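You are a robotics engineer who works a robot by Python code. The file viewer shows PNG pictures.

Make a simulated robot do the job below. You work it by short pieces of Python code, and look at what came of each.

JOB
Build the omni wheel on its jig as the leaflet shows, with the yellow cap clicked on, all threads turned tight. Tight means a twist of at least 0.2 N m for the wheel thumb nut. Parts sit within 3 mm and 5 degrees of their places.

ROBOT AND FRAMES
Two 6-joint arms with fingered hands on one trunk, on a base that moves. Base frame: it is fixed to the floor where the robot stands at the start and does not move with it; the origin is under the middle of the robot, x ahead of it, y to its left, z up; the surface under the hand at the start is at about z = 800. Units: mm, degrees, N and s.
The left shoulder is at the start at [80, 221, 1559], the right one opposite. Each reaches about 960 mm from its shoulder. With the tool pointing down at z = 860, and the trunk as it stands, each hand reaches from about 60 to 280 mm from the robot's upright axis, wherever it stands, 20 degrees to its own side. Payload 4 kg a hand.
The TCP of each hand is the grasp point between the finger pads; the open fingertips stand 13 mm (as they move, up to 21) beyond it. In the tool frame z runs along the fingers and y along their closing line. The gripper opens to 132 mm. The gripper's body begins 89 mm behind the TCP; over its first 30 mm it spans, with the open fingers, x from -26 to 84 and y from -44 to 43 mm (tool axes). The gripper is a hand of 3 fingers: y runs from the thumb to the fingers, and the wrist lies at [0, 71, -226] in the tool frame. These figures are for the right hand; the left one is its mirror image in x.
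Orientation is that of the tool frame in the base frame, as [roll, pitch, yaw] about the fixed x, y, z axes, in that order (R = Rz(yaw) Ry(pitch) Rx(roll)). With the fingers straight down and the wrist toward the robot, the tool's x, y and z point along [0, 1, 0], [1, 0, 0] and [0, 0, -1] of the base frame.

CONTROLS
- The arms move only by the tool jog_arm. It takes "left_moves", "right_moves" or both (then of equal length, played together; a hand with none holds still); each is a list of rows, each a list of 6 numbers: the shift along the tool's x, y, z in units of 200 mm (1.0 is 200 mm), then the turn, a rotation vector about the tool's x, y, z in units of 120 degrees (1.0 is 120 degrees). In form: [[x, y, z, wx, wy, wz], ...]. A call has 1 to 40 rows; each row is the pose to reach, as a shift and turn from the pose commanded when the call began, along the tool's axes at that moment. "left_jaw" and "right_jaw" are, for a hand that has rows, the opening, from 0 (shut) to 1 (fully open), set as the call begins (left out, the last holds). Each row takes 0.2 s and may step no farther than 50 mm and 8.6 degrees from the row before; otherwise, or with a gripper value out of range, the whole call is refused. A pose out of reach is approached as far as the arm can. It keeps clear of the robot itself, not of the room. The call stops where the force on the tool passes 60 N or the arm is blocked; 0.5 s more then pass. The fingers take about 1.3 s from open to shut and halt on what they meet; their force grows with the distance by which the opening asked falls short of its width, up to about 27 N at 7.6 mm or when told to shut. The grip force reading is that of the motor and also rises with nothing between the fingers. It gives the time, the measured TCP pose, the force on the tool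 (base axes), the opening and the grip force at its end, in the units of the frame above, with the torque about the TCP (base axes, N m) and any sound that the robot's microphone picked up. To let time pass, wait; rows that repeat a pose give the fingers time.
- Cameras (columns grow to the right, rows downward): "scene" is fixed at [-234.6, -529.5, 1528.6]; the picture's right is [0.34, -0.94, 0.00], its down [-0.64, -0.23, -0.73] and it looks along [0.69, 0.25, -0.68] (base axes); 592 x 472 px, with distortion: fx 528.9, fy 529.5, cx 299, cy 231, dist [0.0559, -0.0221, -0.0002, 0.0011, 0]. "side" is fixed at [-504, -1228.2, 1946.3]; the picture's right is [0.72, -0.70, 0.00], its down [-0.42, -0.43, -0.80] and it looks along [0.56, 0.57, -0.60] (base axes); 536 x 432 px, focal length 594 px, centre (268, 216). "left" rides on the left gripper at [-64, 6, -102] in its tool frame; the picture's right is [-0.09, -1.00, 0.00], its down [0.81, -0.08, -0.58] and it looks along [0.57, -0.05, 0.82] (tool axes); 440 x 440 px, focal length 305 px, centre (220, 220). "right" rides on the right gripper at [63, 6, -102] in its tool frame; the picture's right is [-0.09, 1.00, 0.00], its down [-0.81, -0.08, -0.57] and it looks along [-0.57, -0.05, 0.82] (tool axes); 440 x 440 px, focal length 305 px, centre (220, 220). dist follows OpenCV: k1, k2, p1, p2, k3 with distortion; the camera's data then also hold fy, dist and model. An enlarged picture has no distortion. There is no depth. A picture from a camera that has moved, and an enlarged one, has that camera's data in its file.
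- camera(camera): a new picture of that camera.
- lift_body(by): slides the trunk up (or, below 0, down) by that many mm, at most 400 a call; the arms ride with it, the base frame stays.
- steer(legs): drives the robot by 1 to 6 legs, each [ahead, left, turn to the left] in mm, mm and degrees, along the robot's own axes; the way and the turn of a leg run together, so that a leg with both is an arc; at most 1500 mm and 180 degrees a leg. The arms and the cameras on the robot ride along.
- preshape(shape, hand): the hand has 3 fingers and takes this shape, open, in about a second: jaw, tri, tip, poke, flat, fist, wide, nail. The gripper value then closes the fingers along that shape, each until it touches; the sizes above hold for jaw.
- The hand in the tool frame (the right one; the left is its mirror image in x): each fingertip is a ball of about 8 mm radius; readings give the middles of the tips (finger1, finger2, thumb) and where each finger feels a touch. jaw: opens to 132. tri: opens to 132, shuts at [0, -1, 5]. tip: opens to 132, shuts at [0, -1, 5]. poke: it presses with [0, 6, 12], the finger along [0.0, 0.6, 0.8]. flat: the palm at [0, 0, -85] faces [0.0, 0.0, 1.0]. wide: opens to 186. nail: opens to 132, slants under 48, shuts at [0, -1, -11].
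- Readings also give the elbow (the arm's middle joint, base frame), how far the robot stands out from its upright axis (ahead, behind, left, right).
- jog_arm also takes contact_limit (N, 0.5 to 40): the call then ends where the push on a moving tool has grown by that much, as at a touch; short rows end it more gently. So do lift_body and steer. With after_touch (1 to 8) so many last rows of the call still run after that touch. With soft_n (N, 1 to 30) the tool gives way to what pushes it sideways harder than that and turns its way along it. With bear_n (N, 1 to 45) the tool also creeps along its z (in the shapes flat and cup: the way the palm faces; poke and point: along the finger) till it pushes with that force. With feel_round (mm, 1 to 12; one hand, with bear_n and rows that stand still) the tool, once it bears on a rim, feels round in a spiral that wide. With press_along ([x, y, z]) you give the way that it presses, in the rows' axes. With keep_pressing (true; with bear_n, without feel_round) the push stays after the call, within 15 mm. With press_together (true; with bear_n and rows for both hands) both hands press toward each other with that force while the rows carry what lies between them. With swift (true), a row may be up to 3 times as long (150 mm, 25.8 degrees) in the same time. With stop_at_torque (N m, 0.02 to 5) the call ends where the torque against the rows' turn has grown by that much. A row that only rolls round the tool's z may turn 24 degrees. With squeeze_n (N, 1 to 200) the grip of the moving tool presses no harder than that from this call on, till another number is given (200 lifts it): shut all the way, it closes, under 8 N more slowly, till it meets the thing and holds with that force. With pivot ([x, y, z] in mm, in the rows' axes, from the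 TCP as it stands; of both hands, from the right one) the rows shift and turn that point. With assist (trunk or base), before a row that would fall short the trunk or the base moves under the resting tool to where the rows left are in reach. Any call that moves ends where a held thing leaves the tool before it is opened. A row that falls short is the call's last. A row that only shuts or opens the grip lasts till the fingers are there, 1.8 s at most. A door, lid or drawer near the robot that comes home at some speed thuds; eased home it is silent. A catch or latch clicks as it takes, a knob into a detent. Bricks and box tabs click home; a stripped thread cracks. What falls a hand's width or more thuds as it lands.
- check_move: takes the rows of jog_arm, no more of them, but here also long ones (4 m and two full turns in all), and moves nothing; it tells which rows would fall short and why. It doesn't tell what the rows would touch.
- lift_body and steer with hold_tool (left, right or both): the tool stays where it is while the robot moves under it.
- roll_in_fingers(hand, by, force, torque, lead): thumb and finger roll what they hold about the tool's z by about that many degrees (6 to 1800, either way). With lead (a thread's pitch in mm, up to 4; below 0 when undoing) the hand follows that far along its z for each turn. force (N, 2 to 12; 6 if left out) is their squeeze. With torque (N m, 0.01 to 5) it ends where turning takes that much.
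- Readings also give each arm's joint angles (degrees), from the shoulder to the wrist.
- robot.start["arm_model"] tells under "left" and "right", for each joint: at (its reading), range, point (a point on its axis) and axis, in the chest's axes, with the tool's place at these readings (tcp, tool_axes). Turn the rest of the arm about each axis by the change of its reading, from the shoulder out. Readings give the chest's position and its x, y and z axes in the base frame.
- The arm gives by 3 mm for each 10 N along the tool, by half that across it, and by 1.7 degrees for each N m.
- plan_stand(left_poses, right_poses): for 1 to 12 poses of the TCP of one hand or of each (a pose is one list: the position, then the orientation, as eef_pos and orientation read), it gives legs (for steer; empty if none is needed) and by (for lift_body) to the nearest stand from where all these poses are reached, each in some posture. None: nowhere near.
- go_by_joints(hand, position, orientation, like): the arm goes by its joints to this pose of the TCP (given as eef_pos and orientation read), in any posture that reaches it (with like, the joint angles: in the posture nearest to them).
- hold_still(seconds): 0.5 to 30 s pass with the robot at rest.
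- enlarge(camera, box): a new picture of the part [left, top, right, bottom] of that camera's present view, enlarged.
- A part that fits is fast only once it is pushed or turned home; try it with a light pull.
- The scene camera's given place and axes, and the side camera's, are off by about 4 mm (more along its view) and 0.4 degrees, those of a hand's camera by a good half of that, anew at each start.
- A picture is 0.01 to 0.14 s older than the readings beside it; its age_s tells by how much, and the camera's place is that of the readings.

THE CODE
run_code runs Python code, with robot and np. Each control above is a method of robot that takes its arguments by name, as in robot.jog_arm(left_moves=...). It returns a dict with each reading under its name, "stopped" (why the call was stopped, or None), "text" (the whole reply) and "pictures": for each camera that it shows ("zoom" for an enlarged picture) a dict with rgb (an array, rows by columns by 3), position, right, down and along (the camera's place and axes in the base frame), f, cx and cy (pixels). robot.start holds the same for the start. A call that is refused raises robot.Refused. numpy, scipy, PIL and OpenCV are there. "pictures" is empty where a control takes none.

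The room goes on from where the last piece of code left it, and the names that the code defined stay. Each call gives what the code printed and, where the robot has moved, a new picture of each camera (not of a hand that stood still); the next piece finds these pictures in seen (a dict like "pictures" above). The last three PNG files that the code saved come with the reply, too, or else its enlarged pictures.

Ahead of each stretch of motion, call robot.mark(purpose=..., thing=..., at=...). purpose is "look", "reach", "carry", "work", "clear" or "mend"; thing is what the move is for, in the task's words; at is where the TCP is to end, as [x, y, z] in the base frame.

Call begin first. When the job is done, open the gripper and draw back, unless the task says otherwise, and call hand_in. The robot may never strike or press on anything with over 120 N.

Request:
begin()

```text
The code runs in /workdir/runs/start0.
time_s: 0.0
left_eef_pos: [555.7, -71.5, 985.8]
left_orientation: [-180.0, 0.0, 90.0]
left_ft_force: [-0.3, 0.2, 0.6]
left_wrist_torque: [-0.01, -0.05, -0.04]
left_width: 132.2
left_grasp_force: 0.0
left_shape: jaw
left_fingertips: [[-12.5, 73.8, 4.4], [12.0, 73.4, 5.5], [-0.3, -75.4, 4.1]]
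left_joint angles: [-28.2, 43.5, 0.0, 36.1, 19.5, -114.7, 30.8]
left_elbow: [332.2, 88.2, 1312.1]
right_eef_pos: [600.1, -221.1, 942.4]
right_orientation: [-180.0, 0.0, 90.0]
right_ft_force: [0.0, -0.6, -0.4]
right_wrist_torque: [-0.02, 0.02, 0.0]
right_width: 131.9
right_grasp_force: 0.2
right_shape: jaw
right_fingertips: [[11.9, 73.7, 5.5], [-11.9, 74.4, 4.4], [0.8, -74.9, 4.5]]
right_joint angles: [0.0, 38.8, 0.0, 37.3, 0.0, -115.9, 0.0]
right_elbow: [342.5, -222.2, 1290.1]
trunk travel left (down, up): [-811.0, 29.0]
robot x, y, heading: [-0.2, -0.3, -0.0]
stands out: [726.0, 290.0, 317.0, 294.0]
chest position: [5.0, -1.2, 1559.7]
chest axes: [[1.0, 0.0, -0.0035], [0.0, 1.0, 0.0008], [0.0035, -0.0008, 1.0]]
at 0 s; pictures: scene, right, left, side
```

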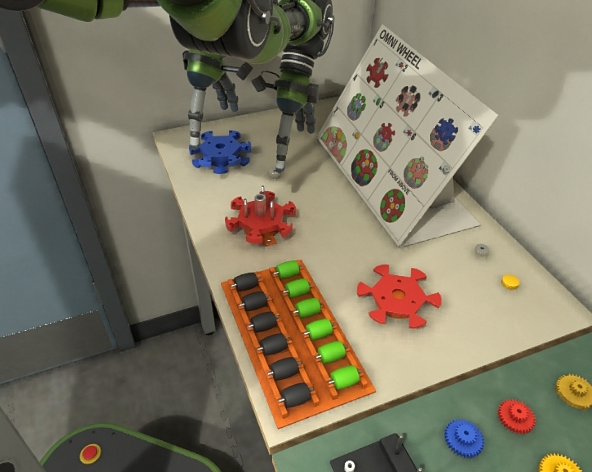

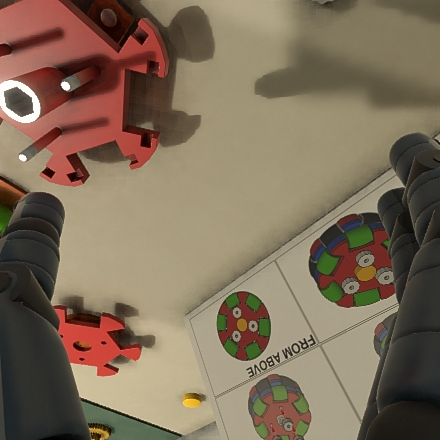

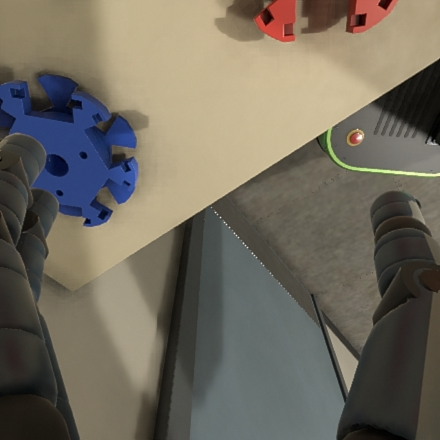

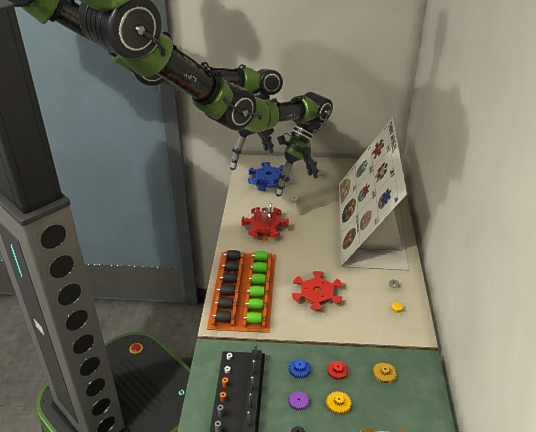

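```python
from PIL import Image
import pprint
print(robot.start.keys())
pprint.pprint(robot.start['arm_model'])
def enl(cam, box, name):
    r = robot.enlarge(camera=cam, box=box)
    p = r['pictures']['zoom']
    Image.fromarray(p['rgb']).save(name)
    print(name, p['rgb'].shape, {k:v for k,v in p.items() if k!='rgb'})
    return p
z1 = enl('scene',[310,15,500,250],'a.png')
z2 = enl('scene',[350,20,450,120],'b.png')
z3 = enl('scene',[400,70,500,170],'c.png')
```

```text
dict_keys(['stopped', 'text', 'time_s', 'left_eef_pos', 'left_orientation', 'left_ft_force', 'left_wrist_torque', 'left_width', 'left_grasp_force', 'left_shape', 'left_fingertips', 'left_joint angles', 'left_elbow', 'right_eef_pos', 'right_orientation', 'right_ft_force', 'right_wrist_torque', 'right_width', 'right_grasp_force', 'right_shape', 'right_fingertips', 'right_joint angles', 'right_elbow', 'trunk travel left (down, up)', 'robot x, y, heading', 'stands out', 'chest position', 'chest axes', 'pictures', 'arm_model'])
{'left': {'at': [-28.21, 43.51, 0.0, 36.15, 19.48, -114.68, 30.79],
          'axis': [[-0.0035, 0.0008, 1.0],
                   [-0.4726, -0.8813, -0.0009],
                   [0.0, 0.0, 0.0],
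                   [-0.4726, -0.8813, -0.0009],
                   [-0.8675, 0.4651, 0.1762],
                   [-0.3939, -0.8588, 0.3275],
                   [0.6382, 0.0008, 0.7699]],
          'point': [[74.2, 222.2, 103.8],
                    [74.6, 222.1, 0.2],
                    [143.1, 185.5, -81.1],
                    [327.2, 86.9, -244.6],
                    [416.3, 39.2, -301.3],
                    [618.0, -69.0, -342.2],
                    [573.4, -69.0, -396.1]],
          'range': [[-107.0, 107.0],
                    [-66.0, 124.0],
                    [0.0, 0.0],
                    [2.0, 147.0],
                    [-164.0, 164.0],
                    [-115.0, 115.0],
                    [-172.0, 172.0]],
          'slides': [False, False, False, False, False, False, False],
          'tcp': [548.7, -69.2, -568.3],
          'tool_axes': [[-0.0003, 1.0, -0.0009],
                        [1.0, 0.0003, 0.006],
                        [0.006, -0.0009, -1.0]]},
 'right': {'at': [0.0, 38.75, 0.0, 37.29, 0.0, -115.91, 0.01],
           'axis': [[0.0035, -0.0008, -1.0],
                    [0.0, -1.0, 0.0008],
                    [0.0, 0.0, 0.0],
                    [0.0, -1.0, 0.0008],
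                    [0.9713, -0.0002, -0.2378],
                    [0.0, -1.0, 0.0009],
                    [-0.6383, -0.0007, -0.7698]],
           'point': [[74.2, -219.4, 104.2],
                     [74.6, -219.5, 0.6],
                     [145.3, -219.6, -86.9],
                     [339.8, -219.7, -267.2],
                     [437.1, -219.8, -330.1],
                     [663.0, -219.8, -385.4],
                     [618.3, -219.9, -439.3]],
           'range': [[-107.0, 107.0],
                     [-66.0, 124.0],
                     [0.0, 0.0],
                     [2.0, 147.0],
                     [-164.0, 164.0],
                     [-115.0, 115.0],
                     [-172.0, 172.0]],
           'slides': [False, False, False, False, False, False, False],
           'tcp': [593.6, -220.1, -611.4],
           'tool_axes': [[0.0001, 1.0, -0.0009],
                         [1.0, -0.0001, 0.0058],
                         [0.0058, -0.0009, -1.0]]}}
a.png (476, 592, 3) {'position': array([-234.6, -529.5, 1528.6]), 'right': array([ 0.3394, -0.9406,  0.    ]), 'down': array([-0.639 , -0.2305, -0.7339]), 'along': array([ 0.6903,  0.2491, -0.6793]), 'f': 1081.8, 'cx': 81.1, 'cy': 437.3, 'age_s': 0.043}
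b.png (476, 592, 3) {'position': array([-234.6, -529.5, 1528.6]), 'right': array([ 0.3394, -0.9406,  0.    ]), 'down': array([-0.639 , -0.2305, -0.7339]), 'along': array([ 0.6903,  0.2491, -0.6793]), 'f': 2549.5, 'cx': -186.7, 'cy': 1006.8, 'age_s': 0.043}
c.png (476, 592, 3) {'position': array([-234.6, -529.5, 1528.6]), 'right': array([ 0.3394, -0.9406,  0.    ]), 'down': array([-0.639 , -0.2305, -0.7339]), 'along': array([ 0.6903,  0.2491, -0.6793]), 'f': 2537.0, 'cx': -421.9, 'cy': 765.7, 'age_s': 0.043}
at 0 s; pictures: a.png, b.png, c.png
```

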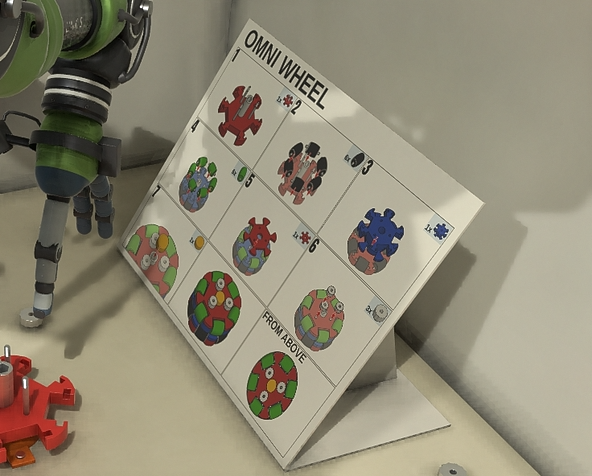

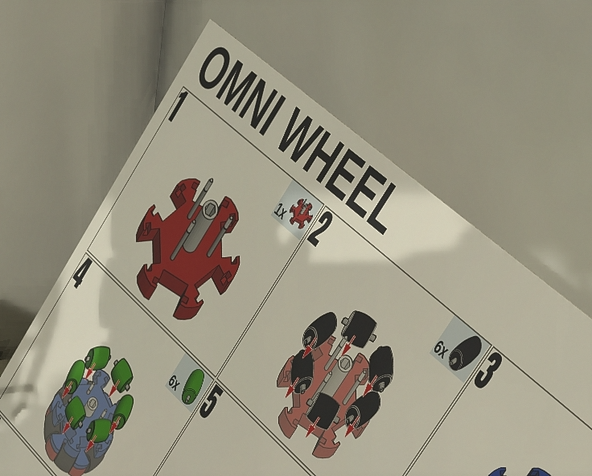

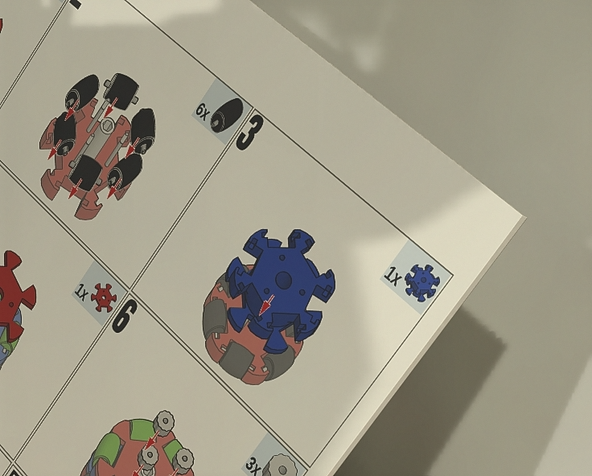

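```python
z1 = enl('scene',[315,85,405,175],'a.png')
z2 = enl('scene',[360,115,450,205],'b.png')
z3 = enl('scene',[335,135,425,235],'c.png')
```

```text
a.png (476, 592, 3) {'position': array([-234.6, -529.5, 1528.6]), 'right': array([ 0.3394, -0.9406,  0.    ]), 'down': array([-0.639 , -0.2305, -0.7339]), 'along': array([ 0.6903,  0.2491, -0.6793]), 'f': 2816.3, 'cx': -27.5, 'cy': 772.9, 'age_s': 0.043}
b.png (476, 592, 3) {'position': array([-234.6, -529.5, 1528.6]), 'right': array([ 0.3394, -0.9406,  0.    ]), 'down': array([-0.639 , -0.2305, -0.7339]), 'along': array([ 0.6903,  0.2491, -0.6793]), 'f': 2808.7, 'cx': -264.3, 'cy': 613.1, 'age_s': 0.043}
c.png (476, 592, 3) {'position': array([-234.6, -529.5, 1528.6]), 'right': array([ 0.3394, -0.9406,  0.    ]), 'down': array([-0.639 , -0.2305, -0.7339]), 'along': array([ 0.6903,  0.2491, -0.6793]), 'f': 2526.7, 'cx': -89.7, 'cy': 457.0, 'age_s': 0.043}
at 0 s; pictures: a.png, b.png, c.png
```

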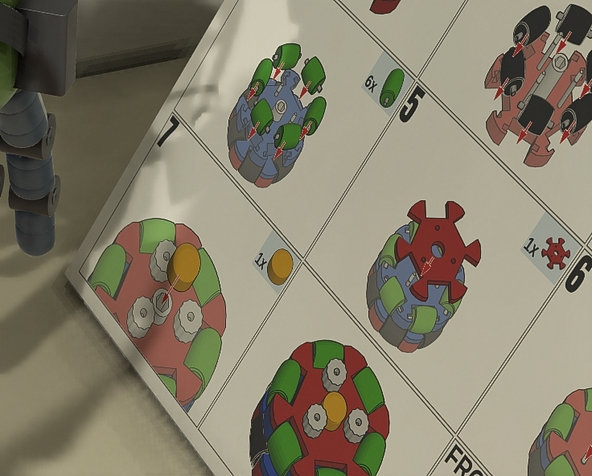

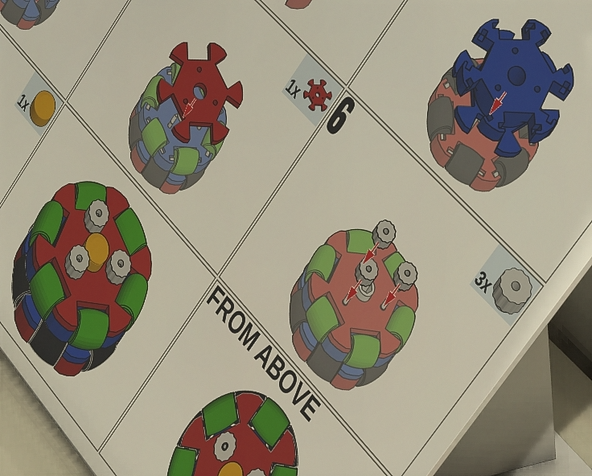

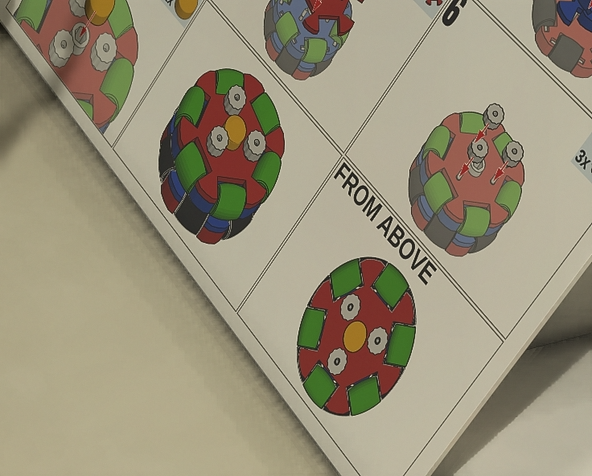

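```python
z1 = enl('scene',[210,170,310,260],'a.png')
z2 = enl('scene',[175,115,295,195],'b.png')
z3 = enl('scene',[210,250,390,435],'c.png')
```

```text
a.png (476, 592, 3) {'position': array([-234.6, -529.5, 1528.6]), 'right': array([ 0.3394, -0.9406,  0.    ]), 'down': array([-0.639 , -0.2305, -0.7339]), 'along': array([ 0.6903,  0.2491, -0.6793]), 'f': 2803.6, 'cx': 502.5, 'cy': 322.5, 'age_s': 0.043}
b.png (476, 592, 3) {'position': array([-234.6, -529.5, 1528.6]), 'right': array([ 0.3394, -0.9406,  0.    ]), 'down': array([-0.639 , -0.2305, -0.7339]), 'along': array([ 0.6903,  0.2491, -0.6793]), 'f': 2615.9, 'cx': 611.6, 'cy': 612.5, 'age_s': 0.043}
c.png (476, 592, 3) {'position': array([-234.6, -529.5, 1528.6]), 'right': array([ 0.3394, -0.9406,  0.    ]), 'down': array([-0.639 , -0.2305, -0.7339]), 'along': array([ 0.6903,  0.2491, -0.6793]), 'f': 1373.8, 'cx': 293.5, 'cy': -49.3, 'age_s': 0.043}
at 0 s; pictures: a.png, b.png, c.png
```

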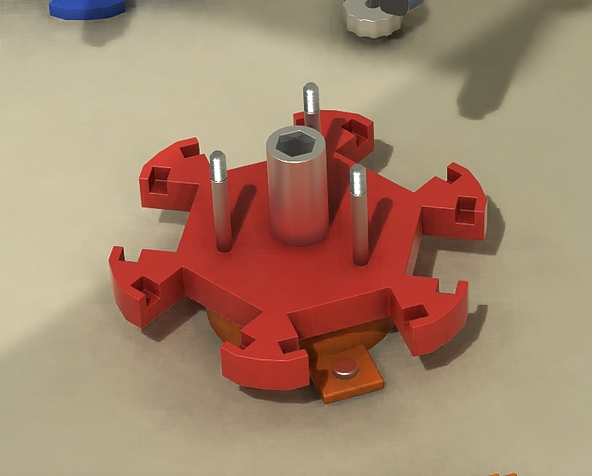

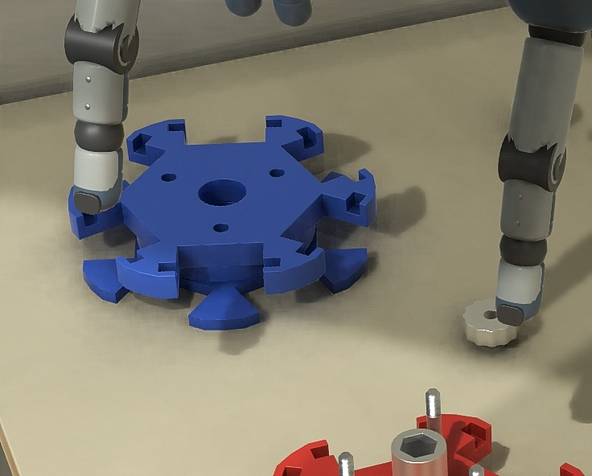

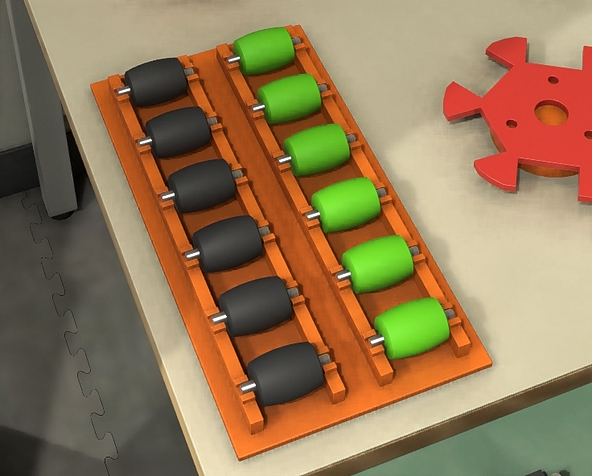

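```python
z1 = enl('scene',[345,250,455,340],'a.png')
z2 = enl('scene',[450,220,550,305],'b.png')
z3 = enl('side',[200,140,420,340],'c.png')
```

```text
a.png (476, 592, 3) {'position': array([-234.6, -529.5, 1528.6]), 'right': array([ 0.3394, -0.9406,  0.    ]), 'down': array([-0.639 , -0.2305, -0.7339]), 'along': array([ 0.6903,  0.2491, -0.6793]), 'f': 2808.7, 'cx': -237.5, 'cy': -100.3, 'age_s': 0.043}
b.png (476, 592, 3) {'position': array([-234.6, -529.5, 1528.6]), 'right': array([ 0.3394, -0.9406,  0.    ]), 'down': array([-0.639 , -0.2305, -0.7339]), 'along': array([ 0.6903,  0.2491, -0.6793]), 'f': 2984.7, 'cx': -826.8, 'cy': 61.4, 'age_s': 0.043}
c.png (432, 536, 3) {'position': array([ -504. , -1228.2,  1946.3]), 'right': array([ 0.7164, -0.6977,  0.    ]), 'down': array([-0.4208, -0.4321, -0.7976]), 'along': array([ 0.5565,  0.5714, -0.6031]), 'f': 1281.9, 'cx': 177.3, 'cy': 164.2, 'age_s': 0.1}
at 0 s; pictures: a.png, b.png, c.png
```

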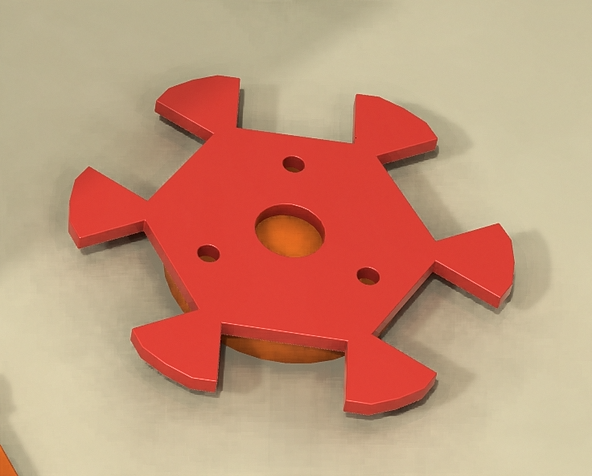

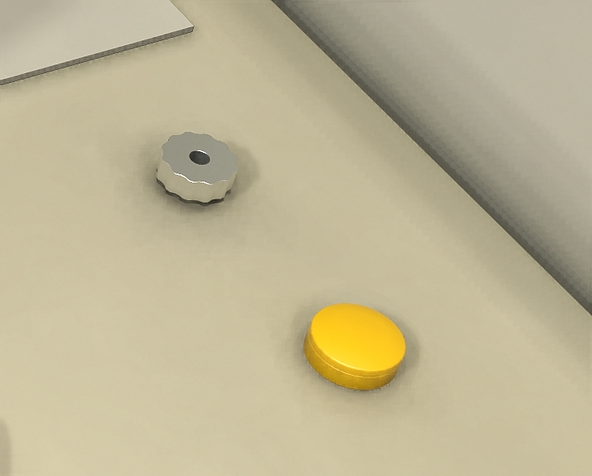

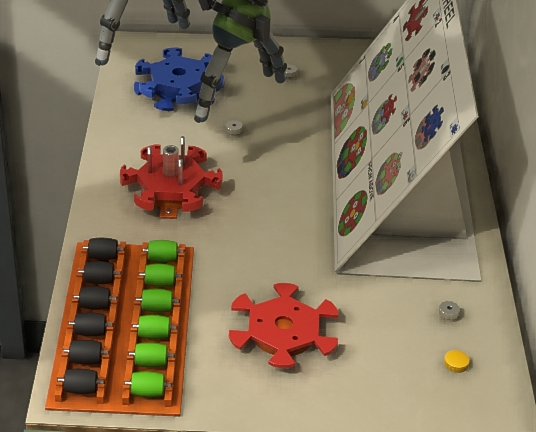

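```python
z1 = enl('side',[230,150,330,250],'a.png')
z2 = enl('right',[0,0,200,200],'b.png')
z3 = enl('left',[0,60,180,240],'c.png')
```

```text
a.png (432, 536, 3) {'position': array([ -504. , -1228.2,  1946.3]), 'right': array([ 0.7164, -0.6977,  0.    ]), 'down': array([-0.4208, -0.4321, -0.7976]), 'along': array([ 0.5565,  0.5714, -0.6031]), 'f': 2563.7, 'cx': 216.2, 'cy': 285.1, 'age_s': 0.1}
b.png (440, 440, 3) {'position': array([ 607.2, -158.8, 1045.7]), 'right': array([ 0.9959, -0.091 , -0.0029]), 'down': array([-0.0728, -0.8149,  0.5751]), 'along': array([-0.0547, -0.5724, -0.8181]), 'f': 671.6, 'cx': 484.0, 'cy': 484.0, 'age_s': 0.037}
c.png (440, 440, 3) {'position': array([ 562. , -135.2, 1086.9]), 'right': array([-0.9957, -0.0932,  0.0016]), 'down': array([-0.0752,  0.8141,  0.5758]), 'along': array([-0.055 ,  0.5732, -0.8176]), 'f': 746.2, 'cx': 537.8, 'cy': 391.1, 'age_s': 0.025}
at 0 s; pictures: a.png, b.png, c.png
```

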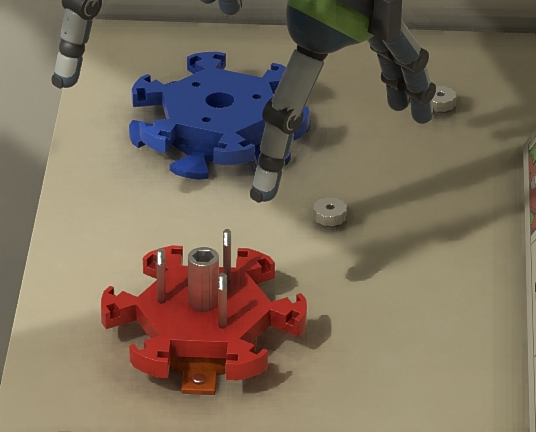

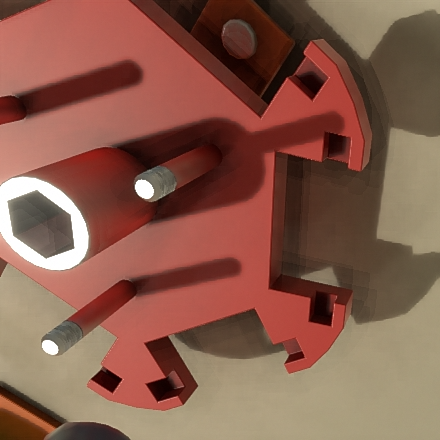

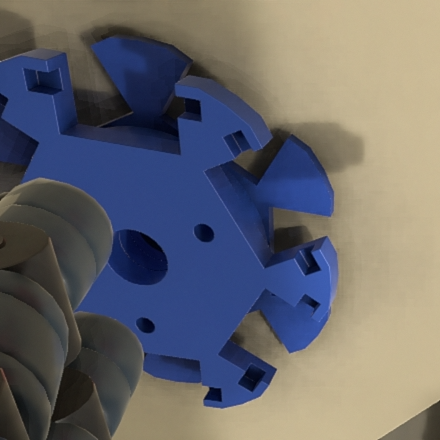

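```python
import cv2
from scipy.spatial.transform import Rotation as Rot
from scipy.optimize import least_squares
from PIL import ImageDraw
np.set_printoptions(precision=2, suppress=True, linewidth=160)
def zoom(cam, box):
    return robot.enlarge(camera=cam, box=box)['pictures']['zoom']
def save(p, name, s=1):
    im = Image.fromarray(p['rgb'] if isinstance(p,dict) else p)
    if s!=1: im = im.resize((int(im.width*s), int(im.height*s)), Image.LANCZOS)
    im.save(name)
def ray(p,u,v):
    d = p['along'] + p['right']*(u-p['cx'])/p['f'] + p['down']*(v-p['cy'])/p.get('fy',p['f'])
    return np.array(p['position'],float), d/np.linalg.norm(d)
def proj(p,X):
    X=np.atleast_2d(np.array(X,float)) - p['position']
    z = X@p['along']
    return np.stack([p['cx']+p['f']*(X@p['right'])/z, p['cy']+p.get('fy',p['f'])*(X@p['down'])/z],1)
def onz(p,u,v,z):
    o,d=ray(p,u,v); return o+d*(z-o[2])/d[2]
def tri(obs):
    A=np.zeros((3,3));b=np.zeros(3)
    rs=[ray(*o) for o in obs]
    for o,d in rs:
        M=np.eye(3)-np.outer(d,d);A+=M;b+=M@o
    X=np.linalg.solve(A,b)
    return X,[float(np.linalg.norm(np.cross(X-o,d))) for o,d in rs]
def grid(p,name,s=2,step=20):
    im = Image.fromarray(p['rgb']).resize((p['rgb'].shape[1]*s,p['rgb'].shape[0]*s),Image.LANCZOS)
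    d=ImageDraw.Draw(im)
    for u in range(0,p['rgb'].shape[1],50):
        d.line([(u*s,0),(u*s,10)],fill=(0,255,255)); d.text((u*s+2,10),str(u),fill=(0,255,255))
    for v in range(0,p['rgb'].shape[0],50):
        d.line([(0,v*s),(10,v*s)],fill=(0,255,255)); d.text((12,v*s),str(v),fill=(0,255,255))
    im.save(name)
Z={}
Z['sj']=zoom('scene',[212,172,308,252]); Z['dj']=zoom('side',[228,188,303,252]); Z['rj']=zoom('right',[0,0,190,190])
save(Z['sj'],'a.png',2);save(Z['dj'],'b.png',2);save(Z['rj'],'c.png',2)
for k in Z: print(k,{a:b for a,b in Z[k].items() if a!='rgb'})
print({k:{a:b for a,b in v.items() if a!='rgb'} for k,v in robot.start['pictures'].items()})
```

```text
sj {'position': array([-234.6, -529.5, 1528.6]), 'right': array([ 0.34, -0.94,  0.  ]), 'down': array([-0.64, -0.23, -0.73]), 'along': array([ 0.69,  0.25, -0.68]), 'f': 3151.9, 'cx': 528.0, 'cy': 351.0, 'age_s': 0.043}
dj {'position': array([ -504. , -1228.2,  1946.3]), 'right': array([ 0.72, -0.7 ,  0.  ]), 'down': array([-0.42, -0.43, -0.8 ]), 'along': array([ 0.56,  0.57, -0.6 ]), 'f': 4005.8, 'cx': 284.9, 'cy': 189.0, 'age_s': 0.1}
rj {'position': array([ 607.2, -158.8, 1045.7]), 'right': array([ 1.  , -0.09, -0.  ]), 'down': array([-0.07, -0.81,  0.58]), 'along': array([-0.05, -0.57, -0.82]), 'f': 706.9, 'cx': 509.5, 'cy': 509.5, 'age_s': 0.037}
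{'scene': {'position': array([-234.6, -529.5, 1528.6]), 'right': array([ 0.34, -0.94,  0.  ]), 'down': array([-0.64, -0.23, -0.73]), 'along': array([ 0.69,  0.25, -0.68]), 'f': 528.9, 'cx': 299.0, 'cy': 231.0, 'fy': 529.5, 'dist': array([ 0.06, -0.02, -0.  ,  0.  ,  0.  ]), 'model': 'radial', 'age_s': 0.043}, 'right': {'position': array([ 607.2, -158.8, 1045.7]), 'right': array([ 1.  , -0.09, -0.  ]), 'down': array([-0.07, -0.81,  0.58]), 'along': array([-0.05, -0.57, -0.82]), 'f': 305.3, 'cx': 220.0, 'cy': 220.0, 'age_s': 0.037}, 'left': {'position': array([ 562. , -135.2, 1086.9]), 'right': array([-1.  , -0.09,  0.  ]), 'down': array([-0.08,  0.81,  0.58]), 'along': array([-0.06,  0.57, -0.82]), 'f': 305.3, 'cx': 220.0, 'cy': 220.0, 'age_s': 0.025}, 'side': {'position': array([ -504. , -1228.2,  1946.3]), 'right': array([ 0.72, -0.7 ,  0.  ]), 'down': array([-0.42, -0.43, -0.8 ]), 'along': array([ 0.56,  0.57, -0.6 ]), 'f': 593.5, 'cx': 268.0, 'cy': 216.0, 'age_s': 0.1}}
at 0 s; pictures: a.png, b.png, c.png
```

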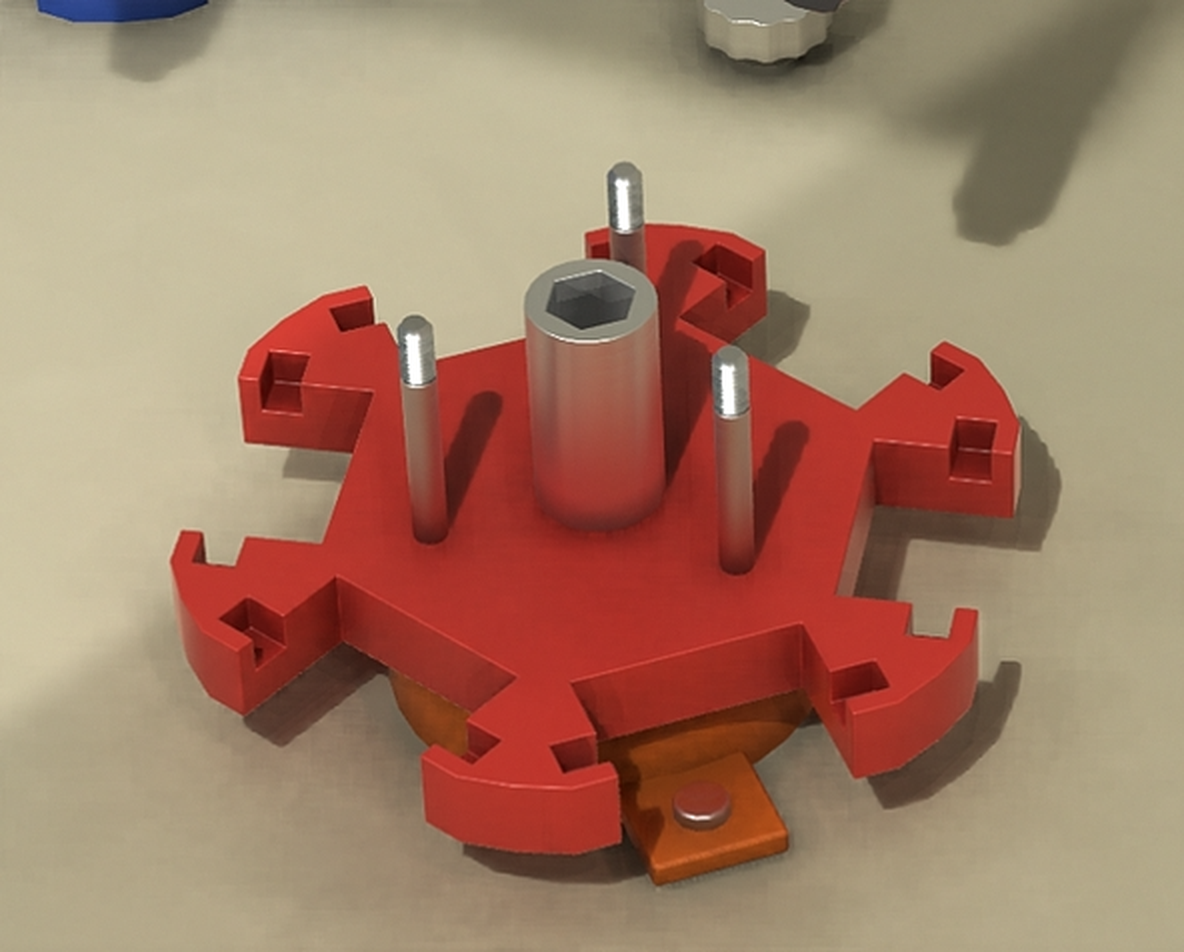

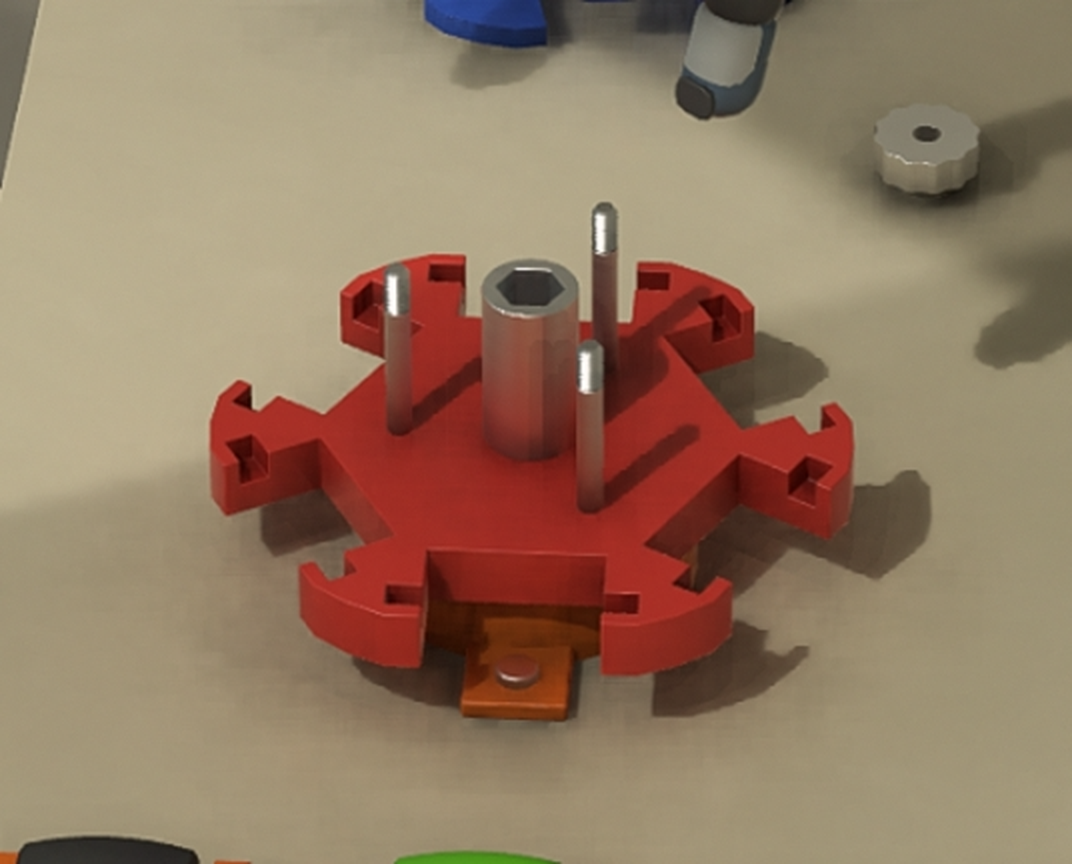

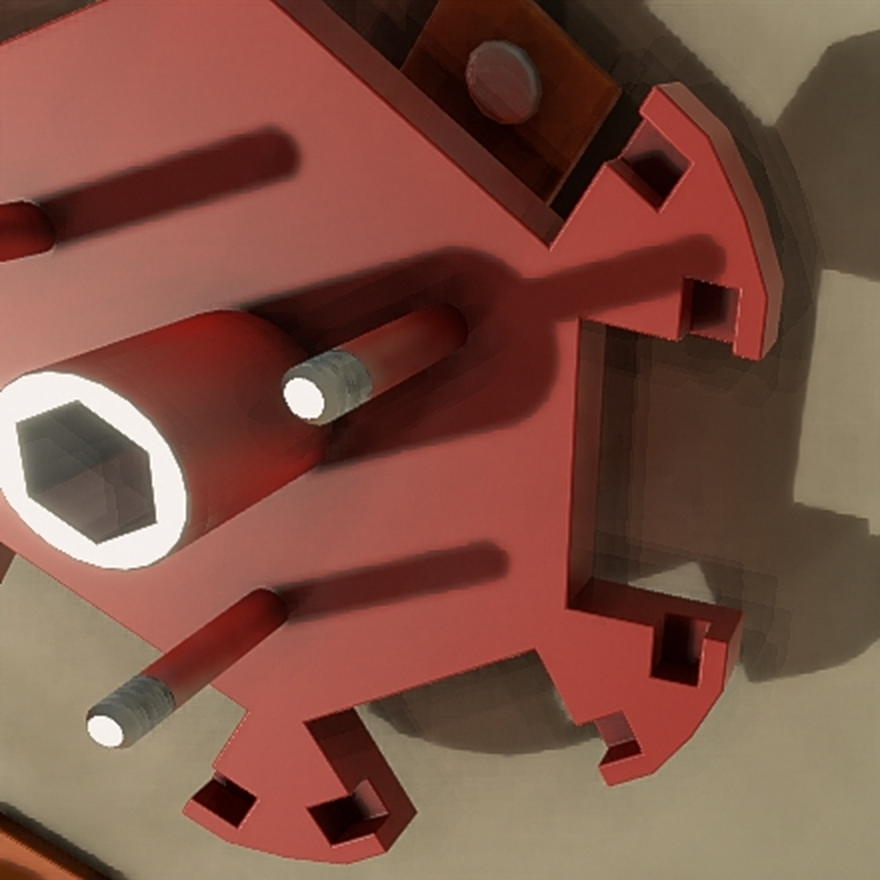

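```python
def T2(*obs):
    X,e=tri([(p,u/2,v/2) for p,u,v in obs]); return X,np.round(e,1)
sj,dj,rj=Z['sj'],Z['dj'],Z['rj']
F={
'hub':[(sj,591,299),(dj,530,288),(rj,87,471)],
'A':[(sj,624,168),(dj,604,207),(rj,305,398)],
'B':[(sj,415,321),(dj,397,268)],
'C':[(sj,730,351),(dj,590,345),(rj,105,732)],
'c1':[(sj,571,683),(dj,427,549)],
'c2':[(sj,802,625),(dj,605,555),(rj,247,711)],
'c3':[(sj,835,595),(dj,648,545),(rj,304,721)],
'c4':[(sj,875,441),(dj,740,456),(rj,536,650)],
'c5':[(sj,858,410),(dj,742,429),(rj,568,607)],
'c6':[(sj,680,320),(dj,664,337),(rj,581,318)],
'c7':[(dj,632,323),(rj,551,248)],
'c8':[(sj,339,577),(dj,320,438)],
}
for k,o in F.items():
    print(k,*T2(*o), '| sd', T2(*o[:2])[0], '| last2', T2(*o[-2:])[0])
Z['sr1']=zoom('scene',[215,252,325,342]); Z['sr2']=zoom('scene',[255,335,380,432]); Z['dr']=zoom('side',[195,245,290,335])
save(Z['sr1'],'a.png',2);save(Z['sr2'],'b.png',2);save(Z['dr'],'c.png',2)
```

```text
hub [ 495.83 -187.98  878.02] [3.5 2.2 2.8] | sd [ 501.36 -182.29  872.23] | last2 [ 497.32 -189.14  880.01]
A [ 525.41 -181.77  882.03] [3.7 2.3 3.1] | sd [ 530.98 -175.92  876.32] | last2 [ 526.81 -183.05  884.39]
B [ 481.58 -159.72  876.3 ] [1.9 1.9] | sd [ 481.58 -159.72  876.3 ] | last2 [ 481.58 -159.72  876.3 ]
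C [ 486.45 -216.81  882.63] [3.8 2.  3.1] | sd [ 492.25 -210.88  876.27] | last2 [ 488.04 -217.96  884.5 ]
c1 [ 455.38 -196.11  830.39] [2.2 2.2] | sd [ 455.38 -196.11  830.39] | last2 [ 455.38 -196.11  830.39]
c2 [ 476.54 -232.05  837.03] [4.3 2.4 3.6] | sd [ 481.21 -226.63  831.2 ] | last2 [ 478.34 -233.2   839.38]
c3 [ 485.47 -234.92  836.97] [4.7 2.6 2.9] | sd [ 494.06 -227.37  827.33] | last2 [ 487.24 -236.36  839.32]
c4 [ 524.44 -226.63  836.58] [4.4 2.1 3.5] | sd [ 530.69 -220.39  829.38] | last2 [ 525.87 -228.    839.  ]
c5 [ 531.23 -220.61  836.81] [4.4 2.5 3.4] | sd [ 536.64 -214.98  830.53] | last2 [ 532.73 -221.79  839.62]
c6 [ 543.7  -182.6   835.99] [4.1 2.6 3.1] | sd [ 550.13 -176.23  829.14] | last2 [ 544.98 -184.12  839.  ]
c7 [ 543.28 -175.57  839.25] [1.5 1.5] | sd [ 543.28 -175.57  839.25] | last2 [ 543.28 -175.57  839.25]
c8 [ 465.96 -149.53  830.59] [2.1 2.1] | sd [ 465.96 -149.53  830.59] | last2 [ 465.96 -149.53  830.59]
at 0 s; pictures: a.png, b.png, c.png
```

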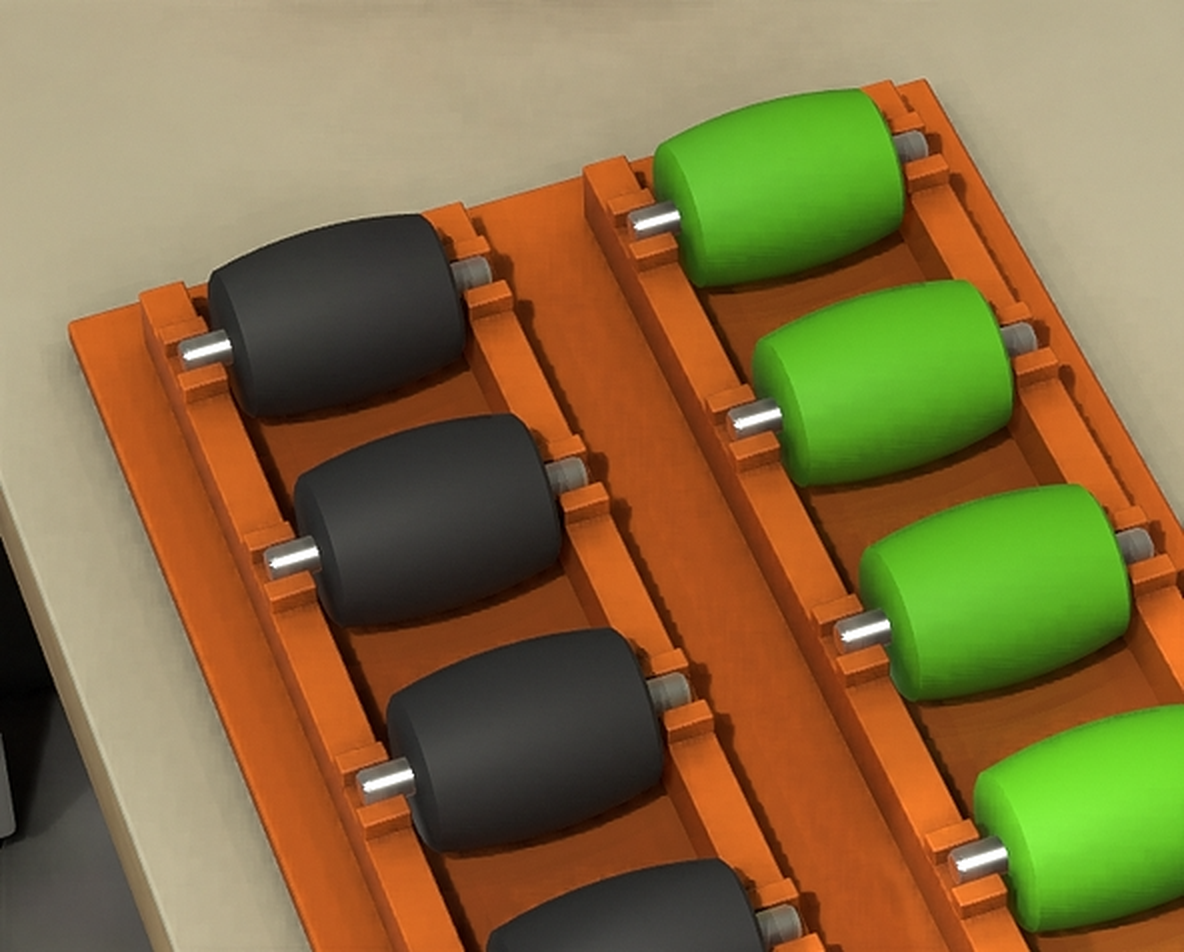

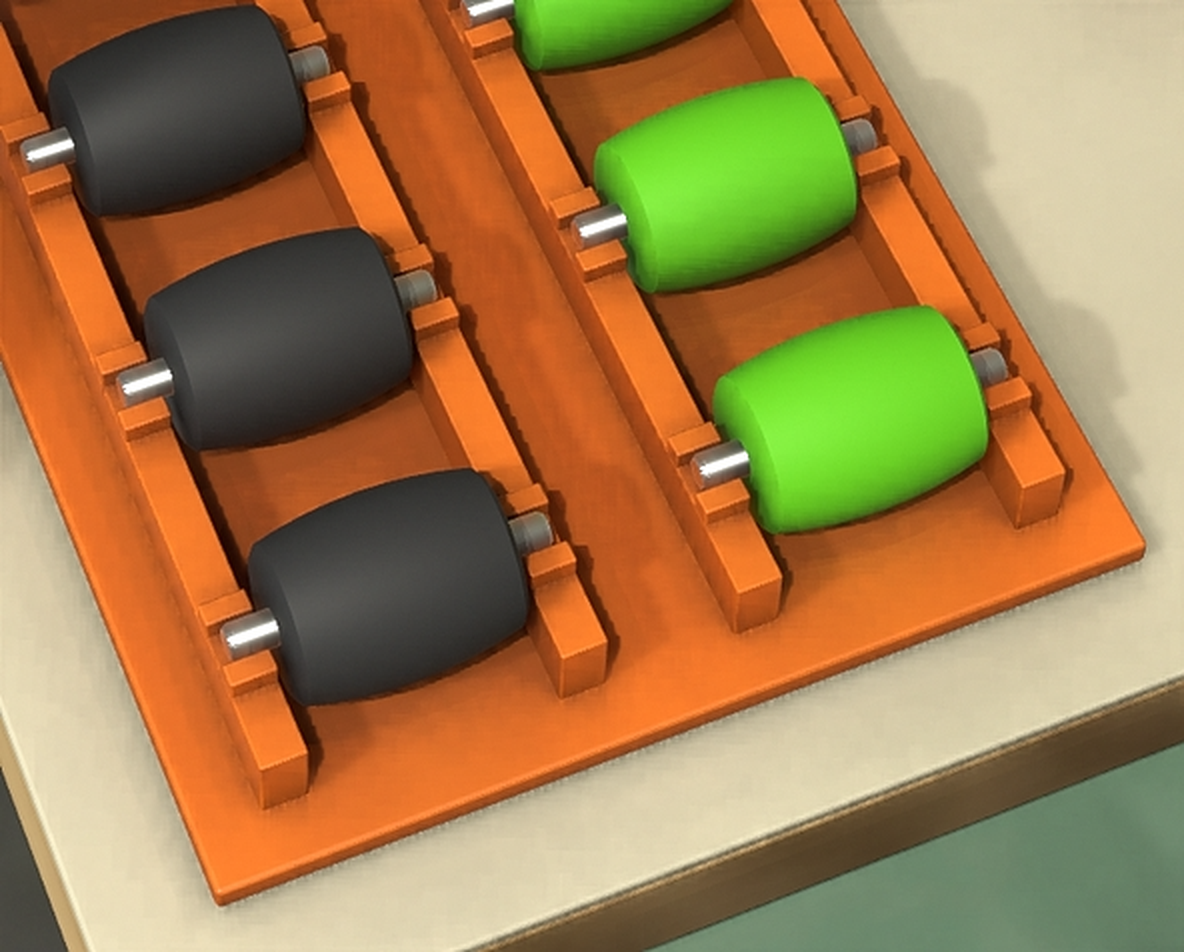

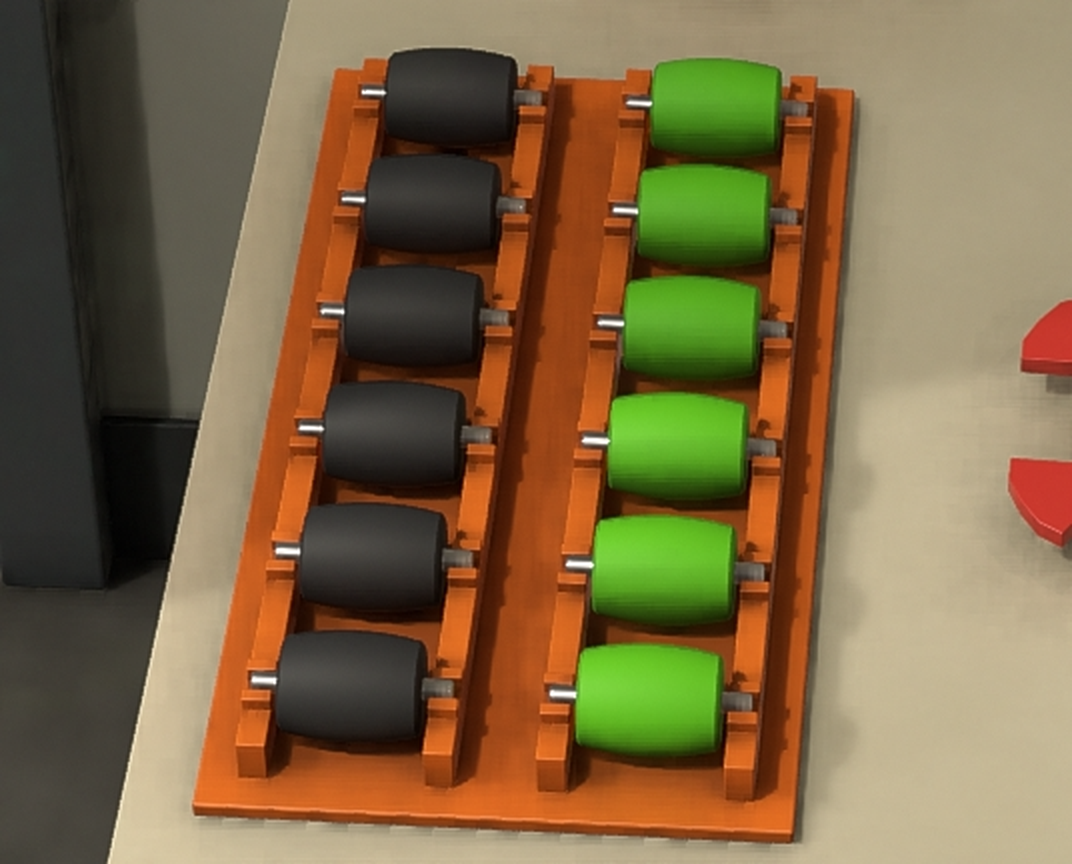

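```python
Z['rp1']=zoom('right',[105,10,180,85]); Z['rp2']=zoom('right',[100,115,175,190]); Z['l2']=zoom('scene',[385,75,460,125])
save(Z['rp1'],'a.png',2);save(Z['rp2'],'b.png',2);save(Z['l2'],'c.png',2)
```

```text
at 0 s; pictures: a.png, b.png, c.png
```

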